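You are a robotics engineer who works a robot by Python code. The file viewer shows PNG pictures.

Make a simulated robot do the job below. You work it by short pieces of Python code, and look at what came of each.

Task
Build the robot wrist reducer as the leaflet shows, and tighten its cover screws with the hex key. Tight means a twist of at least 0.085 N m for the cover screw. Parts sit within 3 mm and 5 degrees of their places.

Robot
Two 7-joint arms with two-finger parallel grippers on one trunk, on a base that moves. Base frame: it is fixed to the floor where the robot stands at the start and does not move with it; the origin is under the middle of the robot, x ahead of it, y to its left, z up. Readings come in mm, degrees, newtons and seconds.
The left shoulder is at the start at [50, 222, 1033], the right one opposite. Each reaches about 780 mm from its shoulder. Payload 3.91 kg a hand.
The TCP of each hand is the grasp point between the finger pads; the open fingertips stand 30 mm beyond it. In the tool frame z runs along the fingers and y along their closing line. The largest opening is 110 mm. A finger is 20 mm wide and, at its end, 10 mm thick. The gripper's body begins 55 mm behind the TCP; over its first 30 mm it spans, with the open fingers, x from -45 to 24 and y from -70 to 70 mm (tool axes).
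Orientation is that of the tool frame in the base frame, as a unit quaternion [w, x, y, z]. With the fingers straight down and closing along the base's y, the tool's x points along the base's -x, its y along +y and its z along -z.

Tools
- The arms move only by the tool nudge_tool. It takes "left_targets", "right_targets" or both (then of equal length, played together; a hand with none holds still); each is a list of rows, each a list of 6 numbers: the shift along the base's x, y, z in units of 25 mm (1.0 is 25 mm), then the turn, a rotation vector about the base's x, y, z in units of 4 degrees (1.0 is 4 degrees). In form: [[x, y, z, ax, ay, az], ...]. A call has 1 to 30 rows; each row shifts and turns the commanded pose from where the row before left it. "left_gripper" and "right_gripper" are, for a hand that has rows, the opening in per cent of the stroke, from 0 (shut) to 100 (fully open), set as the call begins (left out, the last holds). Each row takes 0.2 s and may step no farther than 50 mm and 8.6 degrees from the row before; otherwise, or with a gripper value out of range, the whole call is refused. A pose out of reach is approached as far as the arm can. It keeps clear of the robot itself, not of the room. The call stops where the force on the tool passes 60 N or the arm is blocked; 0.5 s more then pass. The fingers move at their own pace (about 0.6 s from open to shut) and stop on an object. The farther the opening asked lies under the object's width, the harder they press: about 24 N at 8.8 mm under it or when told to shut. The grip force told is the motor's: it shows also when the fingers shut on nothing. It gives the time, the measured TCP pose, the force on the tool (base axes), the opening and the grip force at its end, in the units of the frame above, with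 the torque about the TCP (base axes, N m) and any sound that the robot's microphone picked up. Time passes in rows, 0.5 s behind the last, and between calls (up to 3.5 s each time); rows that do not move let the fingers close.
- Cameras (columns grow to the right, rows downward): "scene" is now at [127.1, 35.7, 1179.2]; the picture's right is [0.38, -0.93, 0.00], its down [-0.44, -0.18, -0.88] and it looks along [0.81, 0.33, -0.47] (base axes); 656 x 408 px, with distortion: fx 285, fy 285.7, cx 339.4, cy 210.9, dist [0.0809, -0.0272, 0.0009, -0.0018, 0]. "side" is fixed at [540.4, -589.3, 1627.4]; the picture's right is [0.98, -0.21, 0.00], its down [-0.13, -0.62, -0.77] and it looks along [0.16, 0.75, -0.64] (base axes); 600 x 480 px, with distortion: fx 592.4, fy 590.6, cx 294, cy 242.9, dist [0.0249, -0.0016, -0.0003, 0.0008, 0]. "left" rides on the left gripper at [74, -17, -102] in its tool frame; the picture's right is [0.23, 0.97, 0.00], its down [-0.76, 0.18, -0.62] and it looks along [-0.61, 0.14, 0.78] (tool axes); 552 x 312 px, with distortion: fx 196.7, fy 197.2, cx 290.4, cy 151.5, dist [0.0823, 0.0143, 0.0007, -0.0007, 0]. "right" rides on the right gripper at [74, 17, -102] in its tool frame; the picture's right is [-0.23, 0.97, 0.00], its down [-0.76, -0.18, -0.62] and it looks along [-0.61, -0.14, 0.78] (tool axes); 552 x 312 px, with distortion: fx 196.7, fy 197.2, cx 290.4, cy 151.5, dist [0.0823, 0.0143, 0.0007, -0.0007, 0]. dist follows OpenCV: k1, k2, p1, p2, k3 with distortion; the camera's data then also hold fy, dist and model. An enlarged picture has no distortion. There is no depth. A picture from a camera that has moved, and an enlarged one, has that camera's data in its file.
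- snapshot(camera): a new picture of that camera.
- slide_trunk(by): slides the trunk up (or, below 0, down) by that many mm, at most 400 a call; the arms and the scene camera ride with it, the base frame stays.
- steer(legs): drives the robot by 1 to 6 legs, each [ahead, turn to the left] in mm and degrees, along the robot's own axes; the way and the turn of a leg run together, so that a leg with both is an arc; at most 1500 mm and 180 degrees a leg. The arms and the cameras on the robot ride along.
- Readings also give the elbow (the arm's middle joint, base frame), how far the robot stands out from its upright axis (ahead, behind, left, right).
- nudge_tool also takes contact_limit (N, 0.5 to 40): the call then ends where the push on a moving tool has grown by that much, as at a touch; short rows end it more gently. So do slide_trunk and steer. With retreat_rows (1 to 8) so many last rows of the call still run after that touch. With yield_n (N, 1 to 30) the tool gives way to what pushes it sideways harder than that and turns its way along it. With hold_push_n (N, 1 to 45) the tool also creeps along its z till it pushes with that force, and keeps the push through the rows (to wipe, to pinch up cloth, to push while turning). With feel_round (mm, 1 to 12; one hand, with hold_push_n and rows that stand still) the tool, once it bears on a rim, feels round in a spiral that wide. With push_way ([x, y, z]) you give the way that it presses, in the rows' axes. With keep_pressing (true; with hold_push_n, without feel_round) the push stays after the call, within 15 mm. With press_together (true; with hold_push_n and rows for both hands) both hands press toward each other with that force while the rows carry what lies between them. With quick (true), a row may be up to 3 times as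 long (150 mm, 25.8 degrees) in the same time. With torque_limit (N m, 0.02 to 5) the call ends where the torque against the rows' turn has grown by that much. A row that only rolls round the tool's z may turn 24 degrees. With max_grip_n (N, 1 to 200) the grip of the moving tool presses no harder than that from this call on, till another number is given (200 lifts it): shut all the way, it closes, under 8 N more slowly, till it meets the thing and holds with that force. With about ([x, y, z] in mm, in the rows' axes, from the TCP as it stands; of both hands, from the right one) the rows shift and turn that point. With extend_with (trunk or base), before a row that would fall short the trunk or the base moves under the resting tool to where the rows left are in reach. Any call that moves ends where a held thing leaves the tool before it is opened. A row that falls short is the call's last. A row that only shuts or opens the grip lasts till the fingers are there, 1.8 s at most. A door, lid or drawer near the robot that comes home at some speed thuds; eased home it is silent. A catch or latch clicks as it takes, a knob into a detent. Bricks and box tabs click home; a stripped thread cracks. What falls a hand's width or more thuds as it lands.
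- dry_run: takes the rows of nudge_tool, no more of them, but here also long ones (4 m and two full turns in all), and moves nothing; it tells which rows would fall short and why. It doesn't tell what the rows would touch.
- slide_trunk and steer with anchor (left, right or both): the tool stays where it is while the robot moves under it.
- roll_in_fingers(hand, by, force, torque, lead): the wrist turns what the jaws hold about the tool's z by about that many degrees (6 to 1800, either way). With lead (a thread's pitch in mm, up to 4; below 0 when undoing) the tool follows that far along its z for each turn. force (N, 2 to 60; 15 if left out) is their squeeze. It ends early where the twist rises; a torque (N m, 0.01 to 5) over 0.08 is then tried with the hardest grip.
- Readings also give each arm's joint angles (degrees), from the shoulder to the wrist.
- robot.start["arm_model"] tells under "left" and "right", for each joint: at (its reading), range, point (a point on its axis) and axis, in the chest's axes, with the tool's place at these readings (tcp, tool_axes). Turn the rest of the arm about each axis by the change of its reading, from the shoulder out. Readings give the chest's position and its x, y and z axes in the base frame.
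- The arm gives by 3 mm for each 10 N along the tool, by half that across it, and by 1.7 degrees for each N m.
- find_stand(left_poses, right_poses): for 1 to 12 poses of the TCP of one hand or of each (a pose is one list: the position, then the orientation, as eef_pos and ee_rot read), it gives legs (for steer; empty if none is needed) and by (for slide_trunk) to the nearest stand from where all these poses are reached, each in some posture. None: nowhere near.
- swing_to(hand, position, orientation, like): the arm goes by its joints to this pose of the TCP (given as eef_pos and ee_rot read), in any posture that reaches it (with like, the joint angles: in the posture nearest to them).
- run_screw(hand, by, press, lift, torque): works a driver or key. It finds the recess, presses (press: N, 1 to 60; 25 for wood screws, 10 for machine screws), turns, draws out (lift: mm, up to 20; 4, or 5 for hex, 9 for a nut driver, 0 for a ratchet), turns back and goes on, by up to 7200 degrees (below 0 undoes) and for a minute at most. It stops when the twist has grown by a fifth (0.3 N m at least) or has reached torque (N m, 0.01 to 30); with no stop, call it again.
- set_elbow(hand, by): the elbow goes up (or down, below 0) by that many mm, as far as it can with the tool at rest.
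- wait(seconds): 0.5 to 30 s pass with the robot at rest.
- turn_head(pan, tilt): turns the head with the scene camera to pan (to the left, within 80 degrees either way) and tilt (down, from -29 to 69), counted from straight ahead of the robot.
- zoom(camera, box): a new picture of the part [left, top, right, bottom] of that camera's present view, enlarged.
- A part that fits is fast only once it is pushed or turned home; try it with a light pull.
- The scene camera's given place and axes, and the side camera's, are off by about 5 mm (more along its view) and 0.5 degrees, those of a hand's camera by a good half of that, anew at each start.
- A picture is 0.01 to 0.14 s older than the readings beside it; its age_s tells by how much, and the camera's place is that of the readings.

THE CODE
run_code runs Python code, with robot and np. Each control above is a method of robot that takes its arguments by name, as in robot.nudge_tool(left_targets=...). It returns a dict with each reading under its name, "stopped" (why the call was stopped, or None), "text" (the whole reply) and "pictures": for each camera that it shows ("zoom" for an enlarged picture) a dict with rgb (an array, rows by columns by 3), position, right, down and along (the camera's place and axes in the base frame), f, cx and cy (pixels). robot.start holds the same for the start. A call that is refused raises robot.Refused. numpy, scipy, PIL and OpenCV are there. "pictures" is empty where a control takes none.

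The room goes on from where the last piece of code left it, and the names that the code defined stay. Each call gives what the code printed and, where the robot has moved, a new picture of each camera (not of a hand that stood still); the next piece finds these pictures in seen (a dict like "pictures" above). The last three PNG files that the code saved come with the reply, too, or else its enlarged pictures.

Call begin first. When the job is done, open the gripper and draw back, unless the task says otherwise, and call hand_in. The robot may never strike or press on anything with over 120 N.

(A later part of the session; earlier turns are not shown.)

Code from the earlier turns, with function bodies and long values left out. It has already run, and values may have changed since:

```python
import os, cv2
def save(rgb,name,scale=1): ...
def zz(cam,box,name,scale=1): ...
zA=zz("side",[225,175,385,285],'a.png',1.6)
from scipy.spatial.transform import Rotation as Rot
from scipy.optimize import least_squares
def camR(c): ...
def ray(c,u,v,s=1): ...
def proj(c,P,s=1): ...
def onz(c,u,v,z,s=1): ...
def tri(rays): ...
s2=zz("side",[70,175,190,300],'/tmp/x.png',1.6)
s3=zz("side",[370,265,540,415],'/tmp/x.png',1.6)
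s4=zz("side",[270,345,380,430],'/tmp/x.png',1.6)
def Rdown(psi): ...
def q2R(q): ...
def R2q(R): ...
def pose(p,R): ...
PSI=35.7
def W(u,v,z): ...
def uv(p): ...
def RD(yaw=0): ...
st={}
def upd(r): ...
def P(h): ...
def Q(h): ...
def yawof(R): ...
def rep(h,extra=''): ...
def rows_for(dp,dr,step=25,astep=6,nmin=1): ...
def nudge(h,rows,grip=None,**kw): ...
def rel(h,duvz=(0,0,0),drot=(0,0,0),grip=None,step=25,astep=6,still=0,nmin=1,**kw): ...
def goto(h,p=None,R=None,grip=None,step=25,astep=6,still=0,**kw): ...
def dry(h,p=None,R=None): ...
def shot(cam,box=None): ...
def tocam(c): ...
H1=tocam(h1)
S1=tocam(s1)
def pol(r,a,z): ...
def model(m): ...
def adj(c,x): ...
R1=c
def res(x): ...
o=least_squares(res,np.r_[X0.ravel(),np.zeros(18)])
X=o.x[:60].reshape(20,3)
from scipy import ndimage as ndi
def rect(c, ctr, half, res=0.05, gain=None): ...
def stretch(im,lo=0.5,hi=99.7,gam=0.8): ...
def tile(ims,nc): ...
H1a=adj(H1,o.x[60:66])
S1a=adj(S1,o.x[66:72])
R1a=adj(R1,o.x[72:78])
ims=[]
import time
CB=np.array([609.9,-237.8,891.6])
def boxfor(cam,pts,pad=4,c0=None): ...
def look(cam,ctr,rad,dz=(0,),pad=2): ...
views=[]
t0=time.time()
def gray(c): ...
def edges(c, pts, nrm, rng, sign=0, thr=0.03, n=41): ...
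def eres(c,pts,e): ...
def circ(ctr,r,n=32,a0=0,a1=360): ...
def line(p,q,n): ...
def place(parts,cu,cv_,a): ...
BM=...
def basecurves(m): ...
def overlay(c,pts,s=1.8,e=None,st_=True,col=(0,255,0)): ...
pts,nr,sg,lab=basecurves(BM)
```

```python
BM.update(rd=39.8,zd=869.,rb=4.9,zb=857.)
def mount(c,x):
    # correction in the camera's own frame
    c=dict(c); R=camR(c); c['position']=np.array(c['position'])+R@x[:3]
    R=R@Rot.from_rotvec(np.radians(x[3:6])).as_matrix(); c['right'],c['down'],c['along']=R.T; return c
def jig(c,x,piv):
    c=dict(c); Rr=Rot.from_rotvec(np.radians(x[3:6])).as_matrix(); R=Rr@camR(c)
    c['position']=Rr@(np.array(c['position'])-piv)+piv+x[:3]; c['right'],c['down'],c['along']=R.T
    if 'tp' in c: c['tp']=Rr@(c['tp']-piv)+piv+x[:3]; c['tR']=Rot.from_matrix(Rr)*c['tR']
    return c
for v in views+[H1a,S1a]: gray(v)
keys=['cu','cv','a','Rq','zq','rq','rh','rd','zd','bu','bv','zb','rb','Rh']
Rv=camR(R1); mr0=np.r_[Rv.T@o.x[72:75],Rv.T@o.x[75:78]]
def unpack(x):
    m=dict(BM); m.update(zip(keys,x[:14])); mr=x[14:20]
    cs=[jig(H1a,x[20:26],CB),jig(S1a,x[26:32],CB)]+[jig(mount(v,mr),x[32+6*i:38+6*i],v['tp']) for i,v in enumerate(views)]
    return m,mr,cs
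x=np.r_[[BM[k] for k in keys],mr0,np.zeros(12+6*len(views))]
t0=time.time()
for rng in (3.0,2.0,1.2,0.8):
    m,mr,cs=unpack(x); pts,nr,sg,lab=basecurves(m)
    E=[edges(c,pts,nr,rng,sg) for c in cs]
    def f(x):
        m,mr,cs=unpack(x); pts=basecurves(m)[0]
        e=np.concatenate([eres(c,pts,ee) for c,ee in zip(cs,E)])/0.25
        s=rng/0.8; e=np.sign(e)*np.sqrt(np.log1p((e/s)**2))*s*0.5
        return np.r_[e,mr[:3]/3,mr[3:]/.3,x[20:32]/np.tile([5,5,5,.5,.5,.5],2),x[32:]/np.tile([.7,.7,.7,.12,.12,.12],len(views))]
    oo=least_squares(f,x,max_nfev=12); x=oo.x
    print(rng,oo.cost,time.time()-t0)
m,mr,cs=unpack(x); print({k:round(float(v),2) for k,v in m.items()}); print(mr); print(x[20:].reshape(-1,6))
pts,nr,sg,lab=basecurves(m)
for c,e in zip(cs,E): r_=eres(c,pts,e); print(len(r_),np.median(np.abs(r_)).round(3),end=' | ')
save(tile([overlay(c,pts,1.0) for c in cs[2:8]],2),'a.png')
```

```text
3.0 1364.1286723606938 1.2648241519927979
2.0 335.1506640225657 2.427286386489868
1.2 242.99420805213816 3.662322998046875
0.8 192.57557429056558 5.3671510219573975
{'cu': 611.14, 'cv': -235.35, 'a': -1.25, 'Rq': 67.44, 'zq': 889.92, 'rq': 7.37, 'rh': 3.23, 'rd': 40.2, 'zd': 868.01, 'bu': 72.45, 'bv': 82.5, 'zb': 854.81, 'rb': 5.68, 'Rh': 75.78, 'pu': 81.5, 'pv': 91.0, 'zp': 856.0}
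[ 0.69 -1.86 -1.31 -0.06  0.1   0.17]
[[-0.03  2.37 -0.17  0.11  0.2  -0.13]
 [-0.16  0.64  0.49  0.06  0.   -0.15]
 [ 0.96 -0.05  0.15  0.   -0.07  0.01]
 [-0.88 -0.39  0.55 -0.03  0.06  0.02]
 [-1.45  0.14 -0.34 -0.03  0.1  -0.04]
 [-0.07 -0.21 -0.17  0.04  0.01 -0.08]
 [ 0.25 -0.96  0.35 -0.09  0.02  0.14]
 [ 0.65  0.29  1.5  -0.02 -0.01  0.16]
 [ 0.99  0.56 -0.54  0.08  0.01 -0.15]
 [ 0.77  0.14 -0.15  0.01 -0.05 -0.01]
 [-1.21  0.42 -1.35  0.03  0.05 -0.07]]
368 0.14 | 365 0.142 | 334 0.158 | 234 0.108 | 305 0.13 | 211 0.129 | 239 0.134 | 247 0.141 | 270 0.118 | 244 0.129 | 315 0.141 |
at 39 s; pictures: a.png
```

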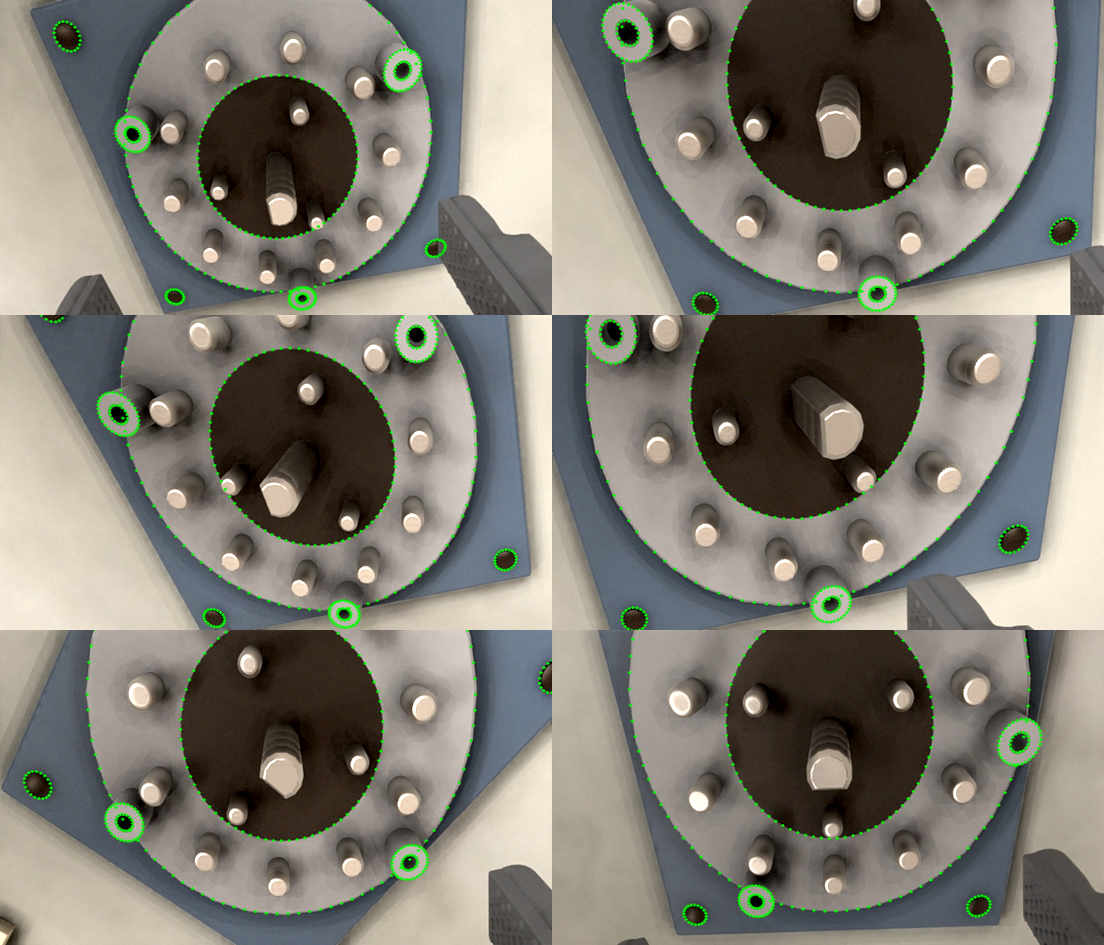

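```python
BM=m; MNT={'right':mr.copy()}
CB=np.array([BM['cu'],BM['cv'],BM['zq']])
SIDE=cs[1]; SCN=cs[0]
# mount corrections for scene and side
def mount_between(c0,c1):
    R0=camR(c0);R1_=camR(c1); return np.r_[R0.T@(c1['position']-c0['position']),np.degrees(Rot.from_matrix(R0.T@R1_).as_rotvec())]
MNT['scene']=mount_between(H1,SCN); MNT['side']=mount_between(S1,SIDE); MNT['left']=np.zeros(6)
USE=['post','hole','dark','rim','bolt']
def pnp(c,use=None,sp=1.0,sr=0.15,rngs=(3,2,1.2,0.8),verbose=True,extra=None):
    use=USE if use is None else use
    pts,nr,sg,lab=basecurves(BM); k=np.isin(lab,use); pts,nr,sg=pts[k],nr[k],sg[k]
    if extra is not None: pts=np.r_[pts,extra[0]];nr=np.r_[nr,extra[1]];sg=np.r_[sg,extra[2]]
    gray(c); piv=c['tp'] if 'tp' in c else c['position']; x=np.zeros(6)
    for rng in rngs:
        e=edges(jig(c,x,piv),pts,nr,rng,sg)
        def f(x):
            r_=eres(jig(c,x,piv),pts,e)/0.25; s=rng/0.8
            return np.r_[np.sign(r_)*np.sqrt(np.log1p((r_/s)**2))*s*0.5,x[:3]/sp,x[3:]/sr]
        x=least_squares(f,x,max_nfev=15).x
    c2=jig(c,x,piv); r_=eres(c2,pts,e)
    if verbose: print('pnp',c['cam'],x,'n',len(r_),'med %.2f'%np.median(np.abs(r_)), ('tcp',c2['tp'],'yaw %.2f'%tyaw(c2['tR'])) if 'tp' in c2 else '')
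    return c2
def tyaw(R):
    x=R.apply([-1,0,0]); return np.degrees(np.arctan2(x[1],x[0]))
def cshot(cam,box=None):
    c=mount(shot(cam,box),MNT[cam])
    if cam in('left','right'): c['tp']=uv(P(cam)); c['tR']=Rot.from_euler('z',-PSI,degrees=True)*Q(cam)
    return c
def look(cam,ctr,rad,dz=(0,),pad=2,c0=None):
    a=np.arange(0,360,30); pts=np.concatenate([pol(rad,a,ctr[2]+d)+[ctr[0],ctr[1],0] for d in dz])
    return cshot(cam,boxfor(cam,pts,pad,cshot(cam) if c0 is None else c0))
def samepose(c,ref):
    c=dict(c)
    for k in('position','right','down','along','tp','tR'):
        if k in ref: c[k]=ref[k]
    return c
def fix(cam,**kw): return pnp(look(cam,CB,80,(0,-30)),**kw)
goto('right',(611,-235,975),RD(-30),grip=20,still=3); rep('right')
fr=fix('right'); fs=fix('scene'); fd=fix('side',sp=.2,sr=.02)
tip=fr['tp']+fr['tR'].apply([0,0,30]); w=st['right_grip_width']
def fingerpts(c,w,zs=(30,)):
    return np.array([c['tp']+c['tR'].apply([a*10,b*(w/2+d),z]) for a in(1,-1) for b in(1,-1) for d in(0,10) for z in zs])
F=fingerpts(fr,w)
cc=[samepose(look(n,tip,26,(0,25)),f) for n,f in(('right',fr),('scene',fs),('side',fd))]
for c,n in zip(cc,'abc'): save(overlay(c,F,1.6),n+'.png')
```

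```text
R uvz [ 612.35 -234.99  975.4 ] yaw -30.4 tilt [ 0.03 -0.16] F [-0.5   0.85 -1.1 ] T [-0.01 -0.03  0.02] w 21.6 g 0.1 stop None 
pnp right [ 0.96 -0.54  0.26 -0.04 -0.13  0.  ] n 280 med 0.16 ('tcp', array([ 613.31, -235.53,  975.66]), 'yaw -30.43')
pnp scene [ 0.08  0.02 -0.04  0.   -0.01 -0.03] n 344 med 0.14 
pnp side [-0.01  0.03  0.02  0.01 -0.    0.  ] n 273 med 0.12
at 41 s; pictures: scene, right, side, a.png, b.png, c.png
```

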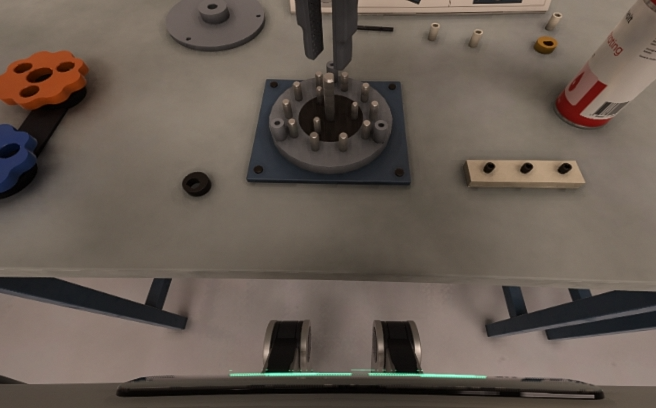

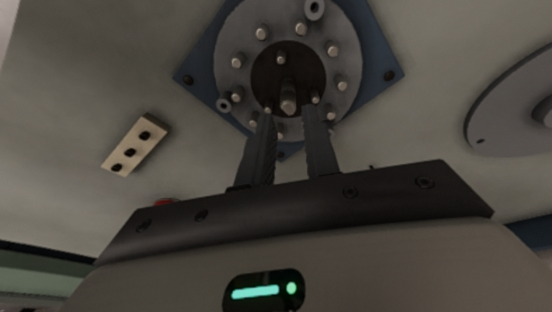

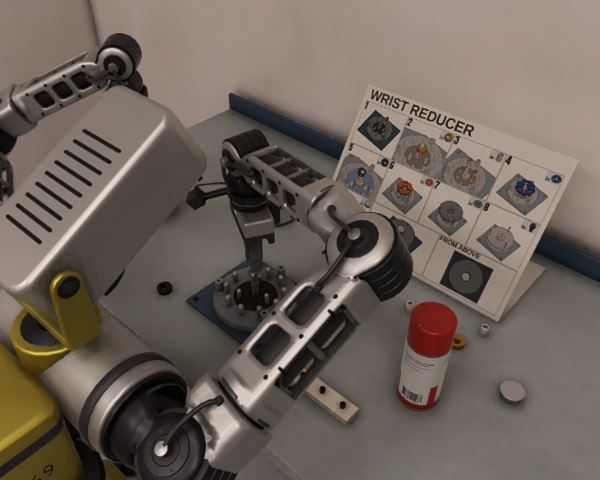

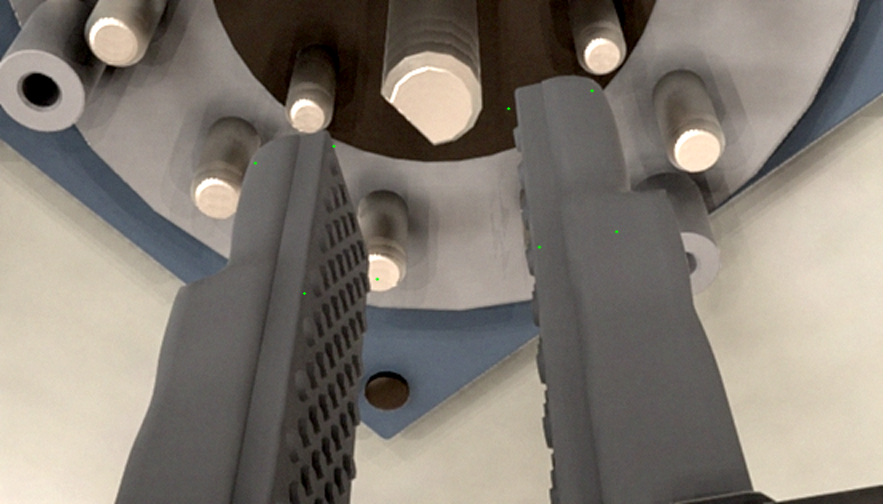

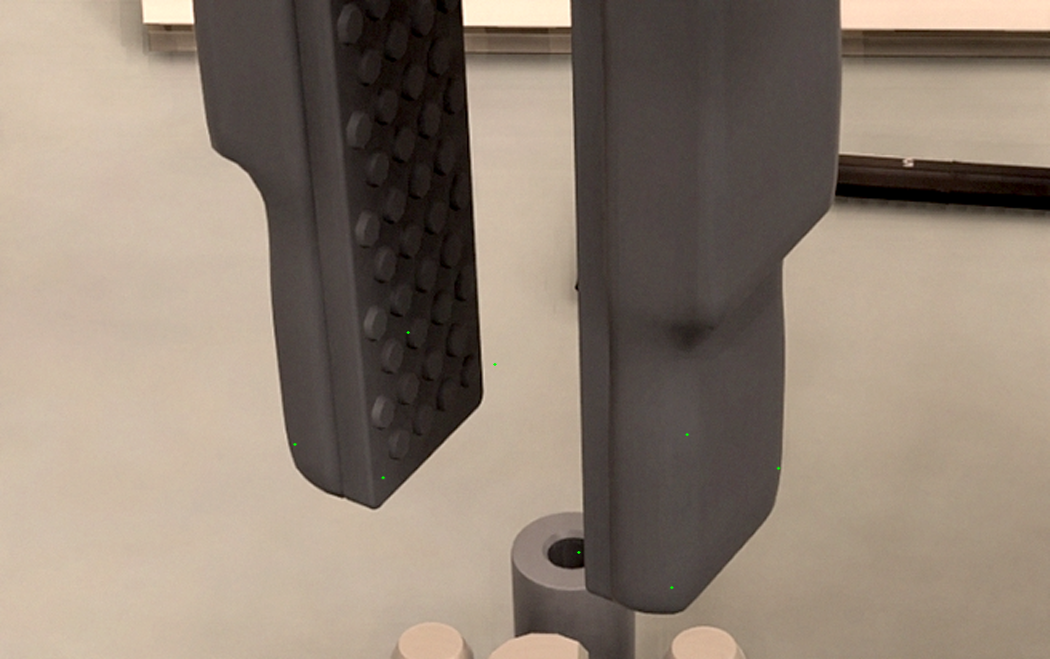

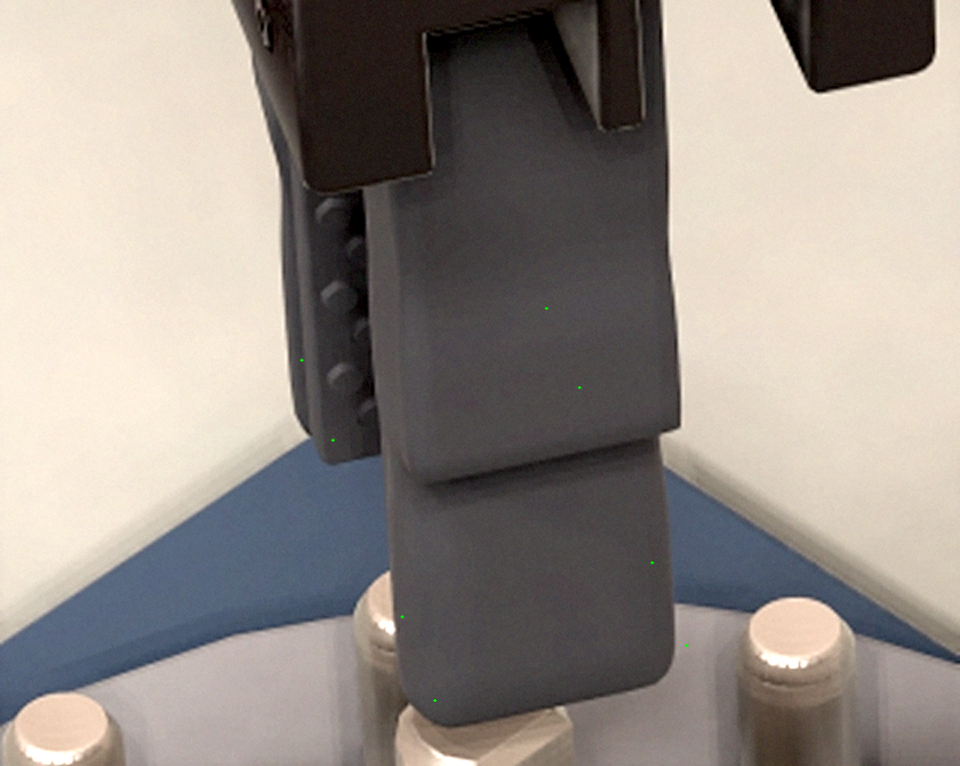

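```python
def intool(c,p): return c['tR'].inv().apply(np.array(p)-c['tp'])
for rs in ([(0,326,130),(1,375,511),(2,320,467)],[(0,516,87),(1,586,595)],[(0,368,272),(1,484,402)]):
    p,e=tri([ray(cc[i],a,b,1.6) for i,a,b in rs]); print(intool(fr,p),e)
def topview(c,ctr,half,res=0.05,grid=2,marks=(),gam=0.8):
    im=stretch(rect(c,ctr,half,res),gam=gam); n=int(round(half/res)); ov=im.copy()
    if grid:
        for k in np.arange(-int(half/grid),int(half/grid)+1):
            j=int(round(n+k*grid/res)); col=(255,255,0) if k==0 else (0,200,255)
            cv2.line(ov,(j,0),(j,2*n),col,1); cv2.line(ov,(0,j),(2*n,j),col,1)
        im=cv2.addWeighted(im,.7,ov,.3,0)
    for p in marks:
        cv2.circle(im,(int((n-(p[1]-ctr[1])/res)*16),int((n-(p[0]-ctr[0])/res)*16)),20,(0,255,0),-1,cv2.LINE_AA,4)
    return im
ims=[topview(c,[CB[0],CB[1],z],9,0.05) for z in (925,) for c in (cc[0],cs[0],cs[1],cs[3],cs[5],cs[7])]
save(tile(ims,3),'a.png')
```

```text
[18.83 -3.66 19.58] [5.03, 7.84, 4.72]
[-6.13  6.35 55.17] [7.4, 7.4]
[ 7.77 -4.85 13.92] [5.74, 5.74]
at 41 s; pictures: a.png
```

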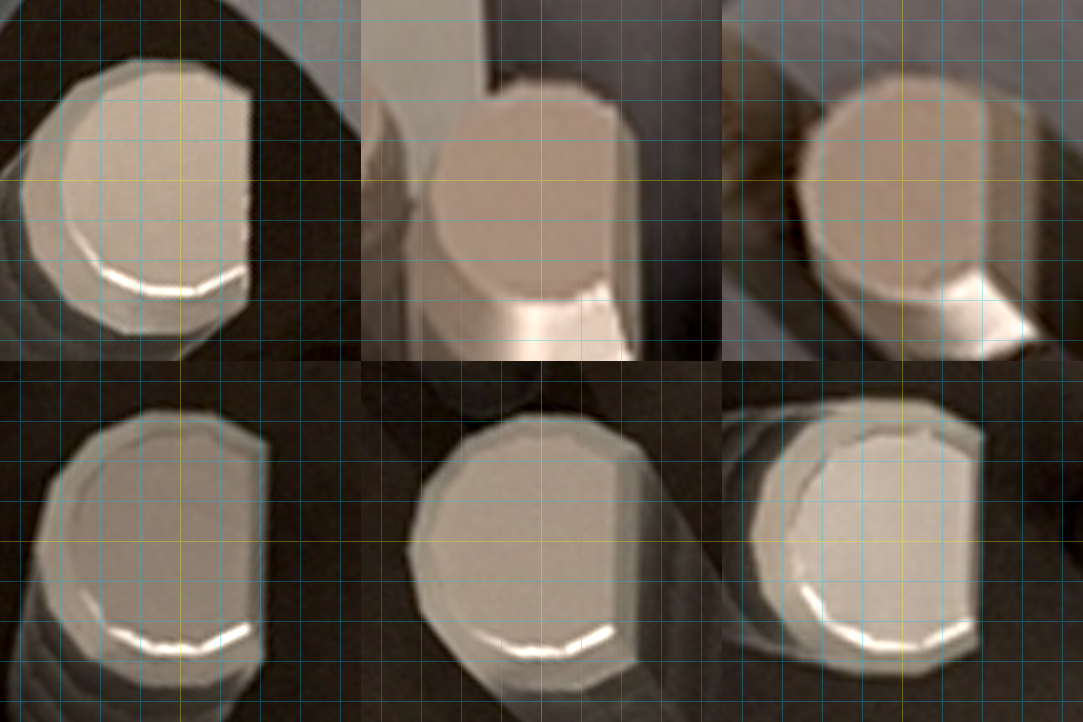

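```python
for rs in ([(0,516,87),(1,375,511),(2,320,467)],[(0,326,130),(1,586,595)]):
    p,e=tri([ray(cc[i],a,b,1.6) for i,a,b in rs]); print(intool(fr,p),e)
# far corner of the +y finger from scene only, on the plane y=+10.8
o_,d_=ray(cc[1],484,402,1.6); o2=intool(fr,o_); d2=fr['tR'].inv().apply(d_)
for y in (10.8,11.3,11.8): print(o2+d2*(y-o2[1])/d2[1])
```

```text
[10.77 11.86 33.46] [0.22, 0.31, 0.19]
[ 10.48 -11.86  33.73] [0.05, 0.05]
[-7.82 10.8  32.64]
[-8.57 11.3  33.23]
[-9.31 11.8  33.81]
at 41 s; pictures: none, as the robot has not moved
```

```python
TIP=33.5; GX={'right':0.6,'left':0.0}
prev=fix('right',verbose=False)['tp']
for d in [(0,0,0),(1,0,0),(1,0,0),(1,0,0),(-1,0,0),(-1,0,0),(-1,0,0),(0,1,0),(0,1,0),(0,-1,0),(0,-1,0),(0,0,1),(0,0,1),(0,0,-1),(0,0,-1),(0,0,20),(0,0,-20),(.3,0,0),(.3,0,0),(-.3,0,0),(-.3,0,0)]:
    rel('right',d,still=1); f=fix('right',verbose=False); print(d,'true step',f['tp']-prev,'true',f['tp'],'read',uv(P('right')),'yaw %.2f'%tyaw(f['tR'])); prev=f['tp']
```

```text
(0, 0, 0) true step [-0.02  0.06 -0.12] true [ 613.31 -235.44  975.56] read [ 612.35 -234.99  975.3 ] yaw -30.31
(1, 0, 0) true step [ 0.91 -0.15  0.43] true [ 614.22 -235.59  975.99] read [ 612.79 -235.06  975.7 ] yaw -30.35
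(1, 0, 0) true step [-0.97 -1.03 -0.33] true [ 613.25 -236.62  975.66] read [ 613.4  -235.75  975.9 ] yaw -30.36
(1, 0, 0) true step [ 2.22  1.56 -0.28] true [ 615.47 -235.06  975.39] read [ 615.48 -235.76  975.5 ] yaw -30.34
(-1, 0, 0) true step [-1.32 -2.44 -1.  ] true [ 614.15 -237.5   974.38] read [ 613.39 -236.11  975.3 ] yaw -30.49
(-1, 0, 0) true step [-0.02  1.46  1.4 ] true [ 614.13 -236.04  975.79] read [ 612.46 -235.68  975.4 ] yaw -30.37
(-1, 0, 0) true step [-2.31  0.74 -0.08] true [ 611.82 -235.29  975.7 ] read [ 611.65 -234.24  975.5 ] yaw -30.39
(0, 1, 0) true step [-0.56 -0.37 -1.18] true [ 611.27 -235.66  974.53] read [ 611.25 -235.31  975.1 ] yaw -30.40
(0, 1, 0) true step [-0.    2.54  1.15] true [ 611.26 -233.12  975.67] read [ 610.85 -233.3   975.6 ] yaw -30.34
(0, -1, 0) true step [ 0.42 -1.57 -0.08] true [ 611.68 -234.7   975.6 ] read [ 611.38 -234.79  975.3 ] yaw -30.36
(0, -1, 0) true step [ 1.11 -1.68 -0.35] true [ 612.79 -236.37  975.24] read [ 613.26 -235.77  975.3 ] yaw -30.35
(0, 0, 1) true step [-0.34 -1.2   0.59] true [ 612.45 -237.57  975.83] read [ 612.07 -237.25  976.9 ] yaw -30.37
(0, 0, 1) true step [-0.79  1.74  1.2 ] true [ 611.66 -235.83  977.03] read [ 611.63 -235.46  977.4 ] yaw -30.41
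(0, 0, -1) true step [-0.63 -0.04  0.04] true [ 611.03 -235.88  977.07] read [ 611.09 -235.19  976.3 ] yaw -30.37
(0, 0, -1) true step [ 0.49  1.08 -2.66] true [ 611.53 -234.8   974.41] read [ 611.62 -234.96  973.7 ] yaw -30.36
(0, 0, 20) true step [ 0.35 -1.24 21.86] true [ 611.87 -236.04  996.27] read [ 612.06 -235.89  996.6 ] yaw -30.41
(0, 0, -20) true step [ -0.3   -1.37 -20.13] true [ 611.57 -237.41  976.14] read [ 612.59 -236.02  975.8 ] yaw -30.52
(0.3, 0, 0) true step [ 0.12  0.39 -0.55] true [ 611.69 -237.01  975.58] read [ 612.28 -235.93  975.9 ] yaw -30.42
(0.3, 0, 0) true step [-0.06 -0.15  0.15] true [ 611.63 -237.17  975.73] read [ 612.31 -236.07  976.  ] yaw -30.44
(-0.3, 0, 0) true step [-0.07  0.08  0.04] true [ 611.56 -237.09  975.78] read [ 612.31 -236.07  976.  ] yaw -30.42
(-0.3, 0, 0) true step [ 0.02 -0.03 -0.02] true [ 611.58 -237.12  975.76] read [ 612.31 -236.07  976.  ] yaw -30.42
at 52 s; pictures: scene, side, 148_zoom.png, 151_zoom.png, 154_zoom.png
```

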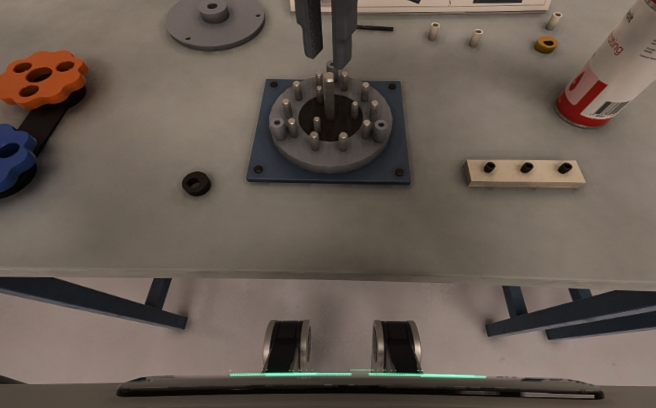

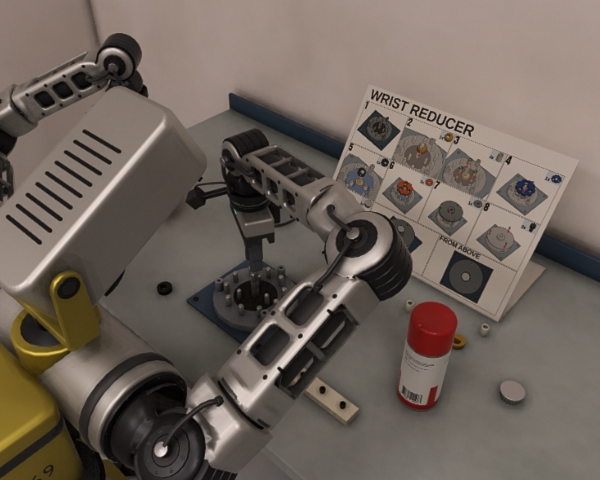

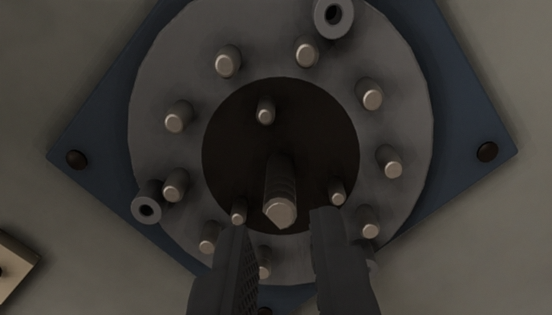

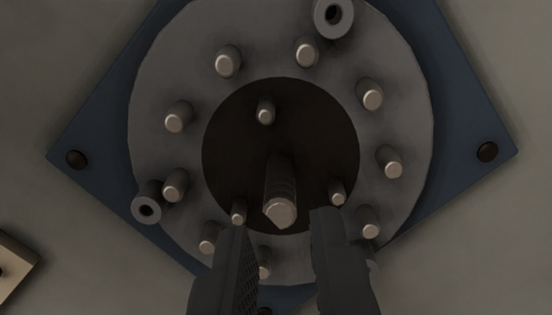

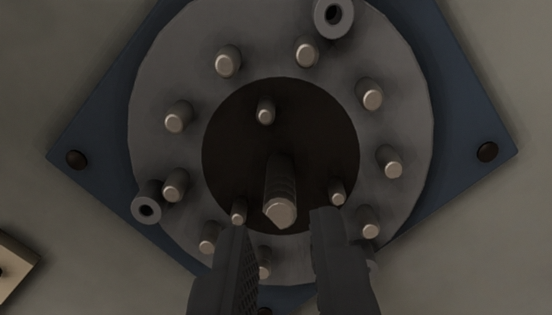

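```python
def T(label):
    global prev
    f=fix('right',verbose=False); print(label,'true step',f['tp']-prev,'true',f['tp'],'read',uv(P('right')),'t',st['clock']); prev=f['tp']
for i in range(6): rel('right',(0.3,0,0)); T('u+.3')
for i in range(6): rel('right',(-0.3,0,0)); T('u-.3')
for i in range(3): rel('right',(0,0,3),nmin=15); T('z+3 slow')
for i in range(3): rel('right',(0,0,-3),contact_limit=5); T('z-3 cl')
for i in range(3): rel('right',(0,0,0),nmin=3); T('still')
for i in range(2): rel('right',(0,0,0),grip=20+5*(1-i),nmin=3); T('grip')
```

```text
u+.3 true step [ 1.67  2.1  -0.7 ] true [ 613.26 -235.02  975.06] read [ 612.73 -234.28  975.4 ] t 52.5
u+.3 true step [ 0.01 -0.16 -0.8 ] true [ 613.26 -235.18  974.26] read [ 612.75 -234.42  975.2 ] t 52.8
u+.3 true step [-0.04  0.01  0.01] true [ 613.22 -235.17  974.27] read [ 612.75 -234.42  975.2 ] t 53.1
u+.3 true step [-1.08  0.71  0.69] true [ 612.14 -234.47  974.96] read [ 612.02 -234.75  976.3 ] t 53.5
u+.3 true step [0.11 0.08 0.6 ] true [ 612.26 -234.39  975.55] read [ 612.02 -234.75  976.4 ] t 53.8
u+.3 true step [ 1.72 -2.49  0.53] true [ 613.97 -236.88  976.08] read [ 613.41 -236.25  976.5 ] t 54.2
u-.3 true step [ 0.38  0.04 -0.17] true [ 614.36 -236.84  975.91] read [ 613.41 -236.25  976.4 ] t 54.5
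u-.3 true step [-1.2   1.36  0.33] true [ 613.15 -235.48  976.25] read [ 612.89 -235.26  975.8 ] t 55.0
u-.3 true step [-0.43  0.09  0.25] true [ 612.73 -235.39  976.5 ] read [ 612.95 -235.17  976.  ] t 55.3
u-.3 true step [ 0.46 -0.5  -0.75] true [ 613.18 -235.89  975.75] read [ 612.67 -236.08  976.  ] t 55.7
u-.3 true step [-0.21 -0.53  0.07] true [ 612.97 -236.42  975.82] read [ 612.67 -236.08  976.  ] t 56.0
u-.3 true step [-2.35  0.47 -1.96] true [ 610.62 -235.95  973.86] read [ 611.09 -235.19  975.1 ] t 56.5
z+3 slow true step [1.4  0.08 4.57] true [ 612.02 -235.87  978.43] read [ 612.18 -235.73  979.  ] t 59.6
z+3 slow true step [ 0.71 -0.46  2.53] true [ 612.72 -236.32  980.96] read [ 612.45 -235.18  981.3 ] t 62.7
z+3 slow true step [-1.21  1.35  2.46] true [ 611.51 -234.98  983.42] read [ 611.25 -235.31  984.4 ] t 65.8
z-3 cl true step [-0.2  -1.   -3.18] true [ 611.31 -235.98  980.25] read [ 611.85 -236.36  980.8 ] t 66.4
z-3 cl true step [ 0.1   2.64 -0.99] true [ 611.41 -233.34  979.26] read [ 611.11 -234.47  979.1 ] t 67.0
z-3 cl true step [-0.56 -0.78 -3.29] true [ 610.85 -234.12  975.97] read [ 611.32 -234.87  975.3 ] t 67.6
still true step [ 0.29 -0.26  0.13] true [ 611.14 -234.38  976.09] read [ 611.54 -234.9   975.4 ] t 68.3
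still true step [ 0.04  0.03 -0.1 ] true [ 611.18 -234.35  975.99] read [ 611.54 -234.9   975.4 ] t 69.0
still true step [-0.06 -0.01  0.09] true [ 611.13 -234.36  976.08] read [ 611.46 -234.84  975.4 ] t 69.7
grip true step [-0.03 -0.02 -0.01] true [ 611.09 -234.38  976.07] read [ 611.46 -234.84  975.4 ] t 70.7
grip true step [0.04 0.02 0.03] true [ 611.13 -234.36  976.1 ] read [ 611.46 -234.84  975.4 ] t 71.7
at 72 s; pictures: scene, side, 218_zoom.png, 221_zoom.png, 224_zoom.png
```

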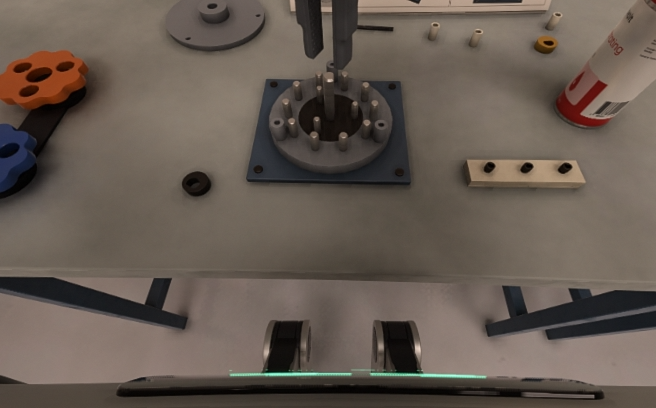

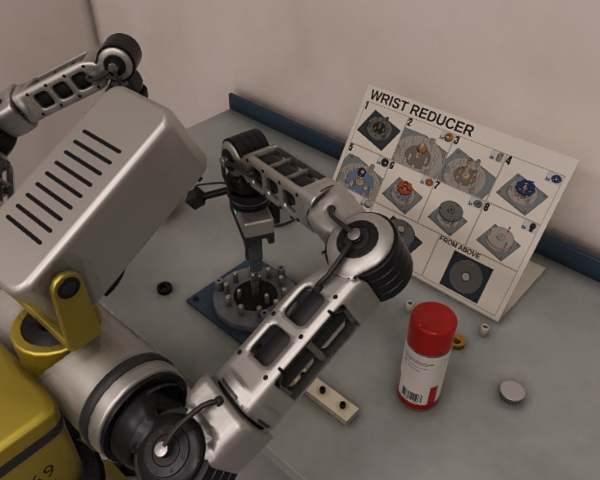

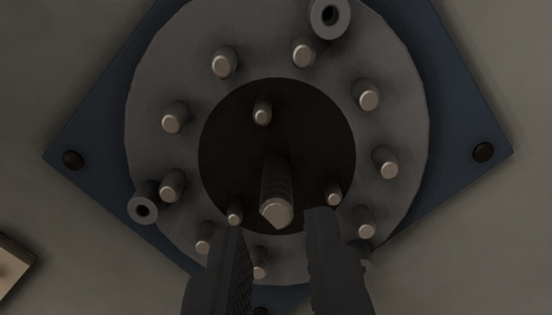

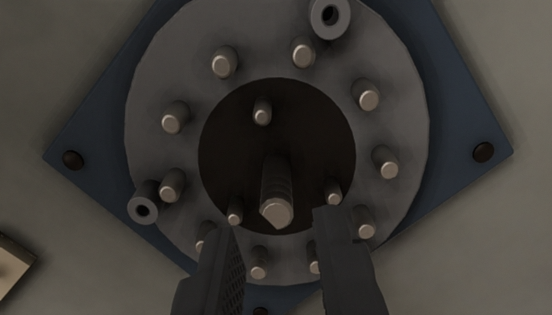

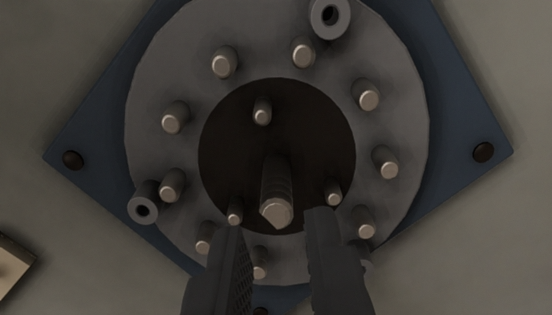

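```python
for v in views: print(intool(v,v['position']),np.degrees((v['tR'].inv()*Rot.from_matrix(camR(v))).as_rotvec()))
NOM={}
for h in('left','right'):
    s=1 if h=='right' else -1
    Rm=np.mean([v['tR'].inv().as_matrix()@camR(v) for v in views],0); U_,S_,Vt=np.linalg.svd(Rm); Rm=U_@Vt
    if h=='left': Rm=np.diag([1,-1,1])@Rm@np.diag([-1,1,1])
    NOM[h]=(np.array([74,17*s,-102.]),Rm); print(h,Rm.T)
def settool(c,h):
    p,Rm=NOM[h]; R=camR(c)@Rm.T; c['tR']=Rot.from_matrix(R); c['tp']=c['position']-R@p; return c
def cshot(cam,box=None):
    c=shot(cam,box)
    if cam in('left','right'): settool(c,cam)
    return mount(c,MNT[cam])
prev=fix('right',verbose=False)['tp']
for d in [(1,0,0),(1,0,0),(-1,0,0),(-1,0,0),(0,1,0),(0,-1,0),(0,0,1),(0,0,-1),(0.3,0,0),(.3,0,0),(-.3,0,0),(-.3,0,0),(0,0,20),(0,0,-20)]:
    rel('right',d,still=1); T(str(d))
```

```text
[  73.58   18.46 -102.4 ] [-27.35 -34.56  98.92]
[  71.66   18.56 -102.8 ] [-27.41 -34.55  98.9 ]
[  70.32   17.85 -102.5 ] [-27.42 -34.53  98.87]
[  73.8    17.86 -103.26] [-27.46 -34.58  98.8 ]
[  73.35   17.56 -101.73] [-27.38 -34.48  98.83]
[  72.7    15.91 -100.59] [-27.38 -34.64  98.81]
[  73.72   17.71 -103.08] [-27.41 -34.58  98.74]
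[  74.15   17.18 -104.55] [-27.42 -34.52  98.75]
[  71.8    17.27 -104.24] [-27.5  -34.58  98.76]
left [[ 0.23  0.97  0.  ]
 [-0.76  0.18 -0.62]
 [-0.61  0.14  0.78]]
right [[-0.23  0.97 -0.  ]
 [-0.76 -0.18 -0.62]
 [-0.61 -0.14  0.78]]
(1, 0, 0) true step [1.18 0.9  0.13] true [ 613.96 -234.34  976.92] read [ 611.92 -234.56  976.  ] t 72.2
(1, 0, 0) true step [ 0.57 -0.56  0.09] true [ 614.52 -234.9   977.01] read [ 613.03 -236.09  976.9 ] t 72.7
(-1, 0, 0) true step [-0.73 -0.55 -1.23] true [ 613.79 -235.45  975.79] read [ 613.81 -236.04  975.6 ] t 73.6
(-1, 0, 0) true step [-0.63  0.07  0.61] true [ 613.16 -235.38  976.4 ] read [ 611.61 -235.32  975.5 ] t 74.0
(0, 1, 0) true step [-0.57  1.1   0.41] true [ 612.59 -234.28  976.81] read [ 612.09 -234.31  975.8 ] t 74.5
(0, -1, 0) true step [-0.04  0.02 -0.27] true [ 612.55 -234.26  976.54] read [ 612.09 -234.31  975.7 ] t 75.0
(0, 0, 1) true step [-0.16 -0.36 -0.1 ] true [ 612.39 -234.62  976.44] read [ 611.15 -235.97  976.1 ] t 75.5
(0, 0, -1) true step [ 0.09 -0.44  0.03] true [ 612.48 -235.06  976.47] read [ 611.15 -235.97  976.2 ] t 76.0
(0.3, 0, 0) true step [ 0.06 -0.08  0.02] true [ 612.54 -235.15  976.49] read [ 611.23 -236.03  976.3 ] t 76.5
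(0.3, 0, 0) true step [-0.05  0.06 -0.03] true [ 612.49 -235.09  976.46] read [ 611.23 -236.03  976.2 ] t 77.0
(-0.3, 0, 0) true step [ 0.06  0.03 -0.95] true [ 612.55 -235.05  975.51] read [ 610.59 -236.06  974.9 ] t 77.5
(-0.3, 0, 0) true step [-0.03  0.02 -0.07] true [ 612.51 -235.04  975.44] read [ 610.51 -236.    974.9 ] t 78.0
(0, 0, 20) true step [ 0.13 -0.31 19.62] true [ 612.64 -235.34  995.06] read [ 611.57 -235.04  995.  ] t 78.7
(0, 0, -20) true step [  0.09   0.33 -20.21] true [ 612.73 -235.02  974.84] read [ 612.87 -235.12  974.  ] t 79.5
at 79 s; pictures: scene, side, 263_zoom.png, 266_zoom.png, 269_zoom.png
```

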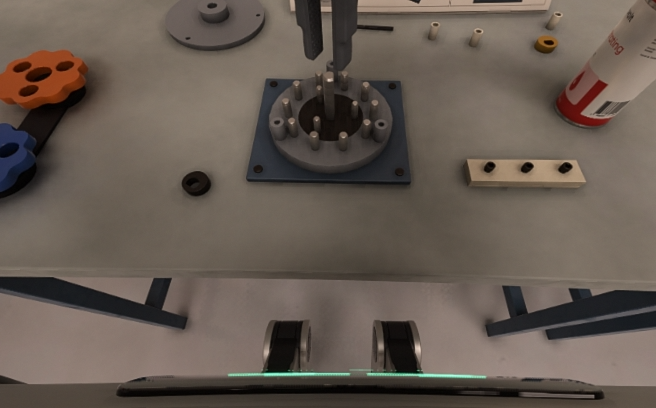

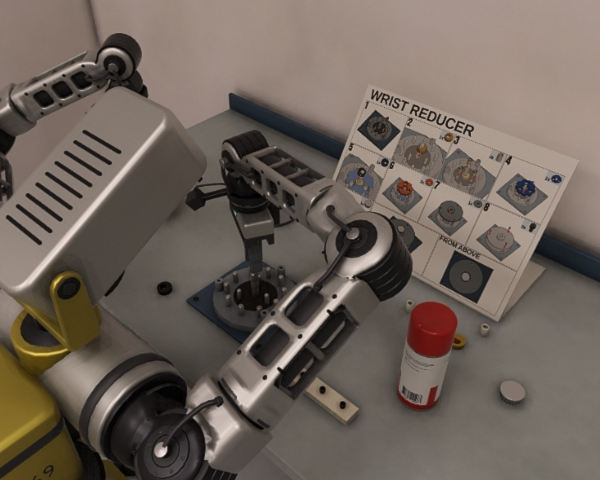

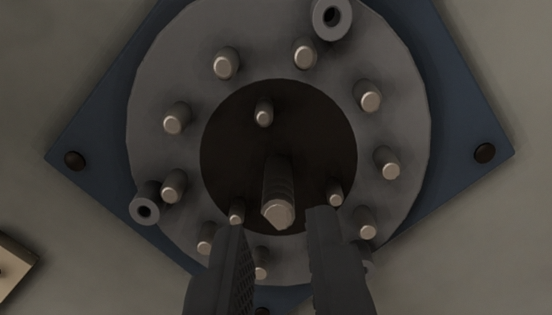

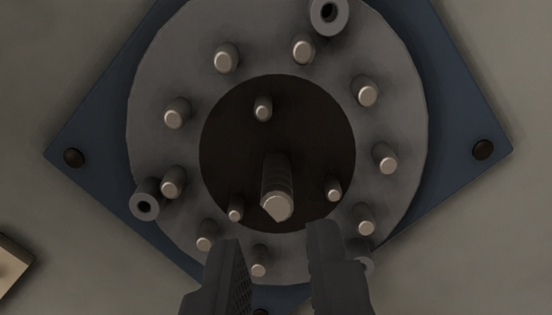

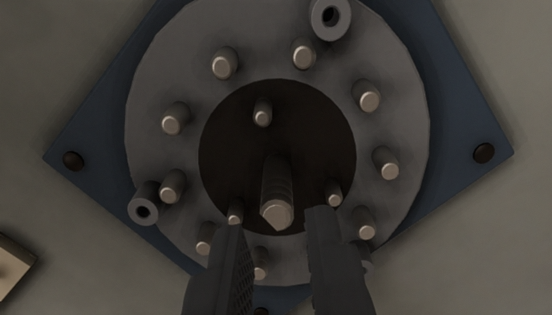

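```python
def retool(c,h):
    x=MNT[h]; R=camR(c)@Rot.from_rotvec(np.radians(x[3:6])).as_matrix().T; pos=c['position']-R@x[:3]
    p,Rm=NOM[h]; Rt=R@Rm.T; c=dict(c); c['tR']=Rot.from_matrix(Rt); c['tp']=pos-Rt@p; return c
fr2=retool(fr,'right')
pp=[]
for rs in ([(0,516,87),(1,375,511),(2,320,467)],[(0,326,130),(1,586,595)]):
    p,e=tri([ray(cc[i],a,b,1.6) for i,a,b in rs]); pp.append(intool(fr2,p)); print(pp[-1],e)
G={'right':np.mean(pp,0)-[10,0,0]}; print(G)
goto('right',(611,-235,1070),RD(-30)); 
goto('right',(560,-420,1090),RD(0),grip=50); rep('right'); print(st['right_joint angles'],uv(np.array(st['right_elbow'])))
r=upd(robot.turn_head(pan=-15,tilt=52))
```

```text
[10.58 11.66 33.81] [0.22, 0.31, 0.19]
[ 10.3  -12.06  34.11] [0.05, 0.05]
{'right': array([ 0.44, -0.2 , 33.96])}
R uvz [ 560.07 -419.81 1089.8 ] yaw 0.2 tilt [0.03 0.11] F [ 0.94 -0.06  0.4 ] T [-0.02 -0.01  0.  ] w 54.9 g 0.2 stop None 
[130.4, 44.3, -89.3, 107.3, -52.4, 107.5, -111.0] [ 448.48 -667.3  1179.4 ]
at 84 s; pictures: scene, right, side
```

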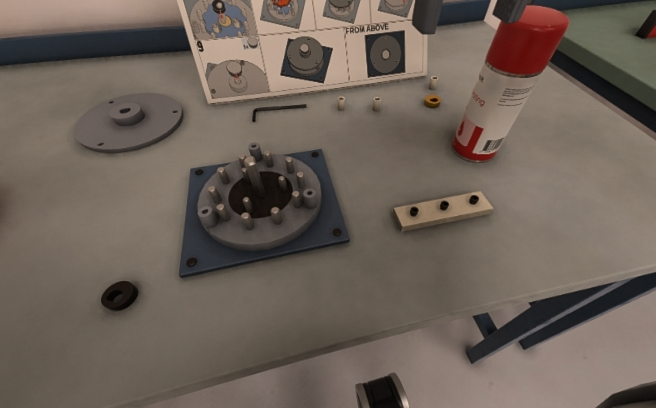

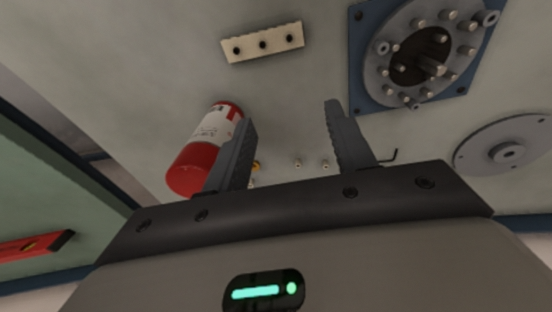

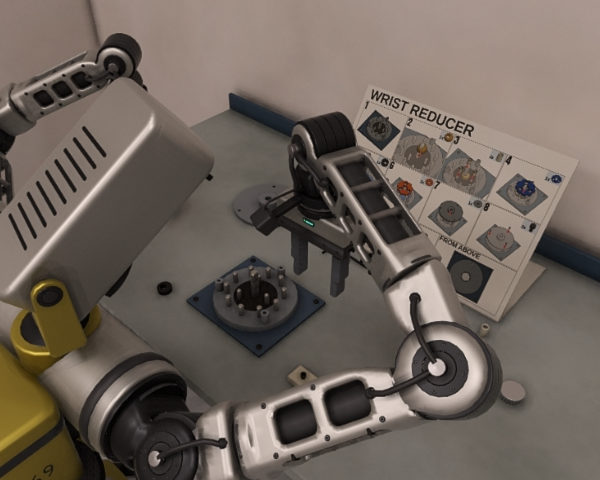

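```python
fs=fix('scene',sp=1.5,sr=.2)
S2,S3,S4,SA=[samepose(dict(tocam(c),cam='side'),SIDE) for c in (s2,s3,s4,zA)]
print('brass',onz(S3,492,382,858,1.6),'b1',onz(S3,140,85,868,1.6),'b2',onz(S3,253,192,868,1.6),'b3',onz(S3,635,313,868,1.6),'knob',onz(S3,771,638,864,1.6))
cb=samepose(look('scene',(790,-560,858),45,(0,15)),fs); save(cb['rgb'],'a.png',1.6)
cb2=samepose(look('scene',(795,-420,858),50,(0,15)),fs); save(cb2['rgb'],'b.png',1.6)
cb3=samepose(look('scene',(535,-455,858),62,(0,15)),fs); save(cb3['rgb'],'c.png',1.6)
```

```text
pnp scene [-0.2  -0.49 -0.08  0.01 -0.01  0.01] n 354 med 0.15 
brass [ 768.65 -557.01  858.  ] b1 [ 798.99 -393.44  868.  ] b2 [ 780.75 -453.9   868.  ] b3 [ 818.32 -580.45  868.  ] knob [ 730.27 -673.44  864.  ]
at 84 s; pictures: a.png, b.png, c.png
```

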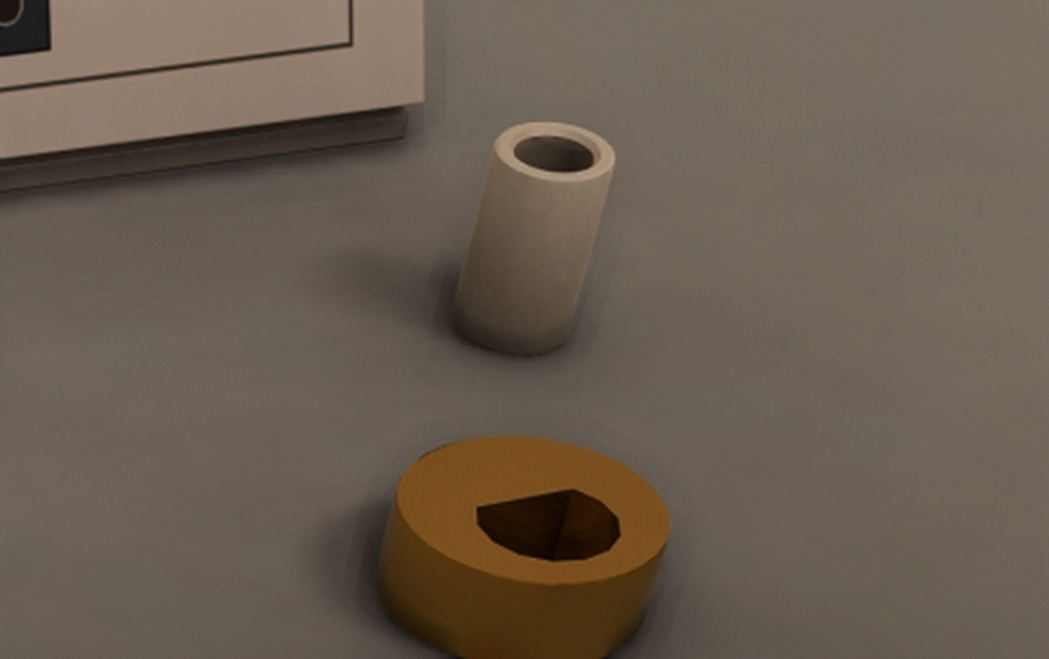

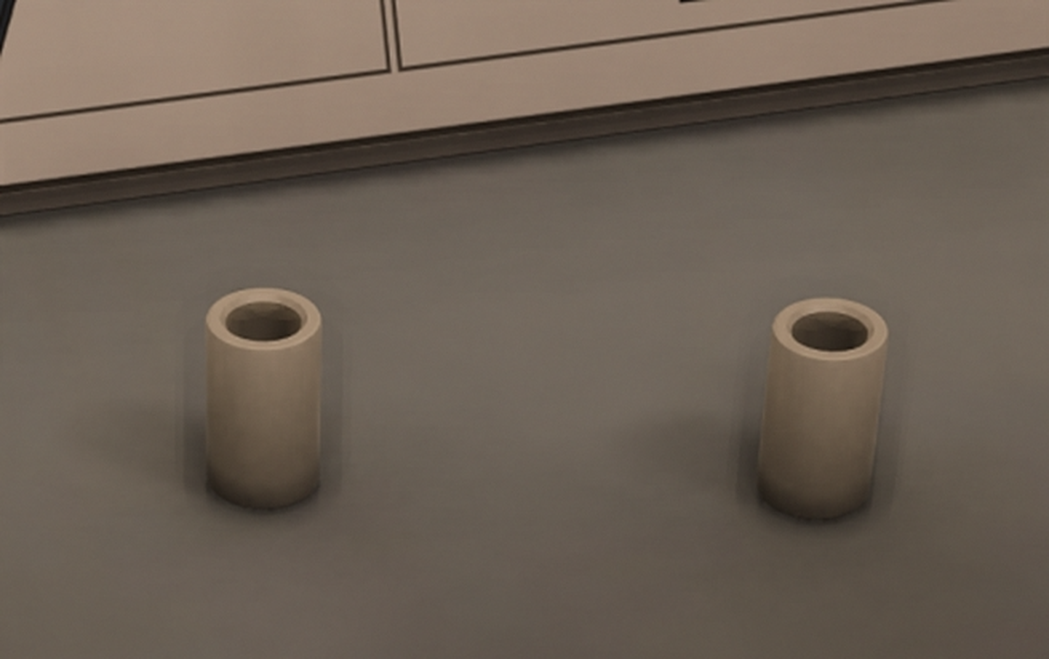

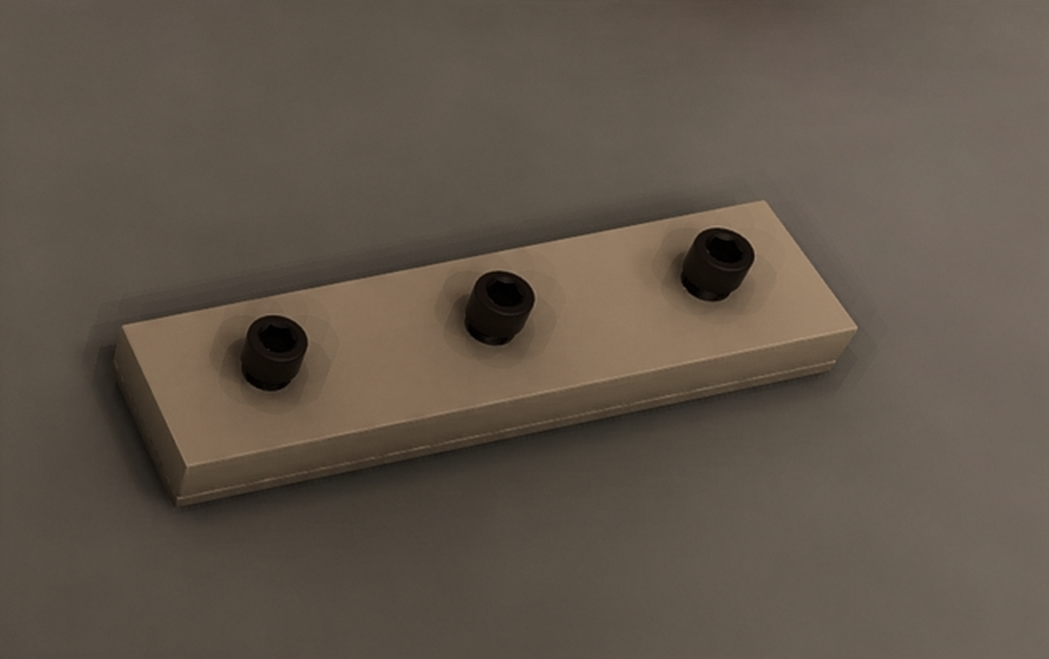

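```python
def T2(a,b): return tri([ray(a[0],a[1],a[2],1.6),ray(b[0],b[1],b[2],1.6)])
PT={}
for n,a,b in [('b1',(cb2,264,319),(S3,140,85)),('b2',(cb2,830,328),(S3,253,192)),('b3',(cb,555,151),(S3,635,313)),
 ('s1',(cb3,275,338),(S4,290,262)),('s2',(cb3,504,292),(S4,458,388)),('s3',(cb3,723,248),(S4,634,521)),
 ('blkTop',(cb3,188,465),(S4,154,285)),('blkTop2',(cb3,857,328),(S4,667,675)),('blkBot',(cb3,178,505),(S4,156,327)),('blkBot2',(cb3,833,370),(S4,664,714))]:
    p,e=T2(a,b); PT[n]=p; print(n,p,e)
ims=[topview(cb,[768.5,-555,858],20,0.07),topview(S3,[768.5,-555,858],20,0.07),topview(cb2,PT['b1'],10,0.035),topview(S3,PT['b1'],10,0.035)]
save(tile(ims,2),'a.png')
```

```text
b1 [ 800.67 -392.5   865.94] [0.19, 0.19]
b2 [ 782.37 -453.1   866.01] [0.14, 0.14]
b3 [ 820.09 -579.97  865.76] [0.28, 0.28]
s1 [ 537.25 -414.53  866.64] [0.27, 0.27]
s2 [ 536.21 -454.89  866.98] [0.25, 0.25]
s3 [ 535.46 -495.1   866.73] [0.12, 0.12]
blkTop [ 522.41 -394.91  857.8 ] [0.07, 0.07]
blkTop2 [ 520.07 -514.85  857.64] [0.25, 0.25]
blkBot [ 522.41 -395.37  845.95] [0.2, 0.2]
blkBot2 [ 519.74 -515.17  846.49] [0.36, 0.36]
at 84 s; pictures: a.png
```

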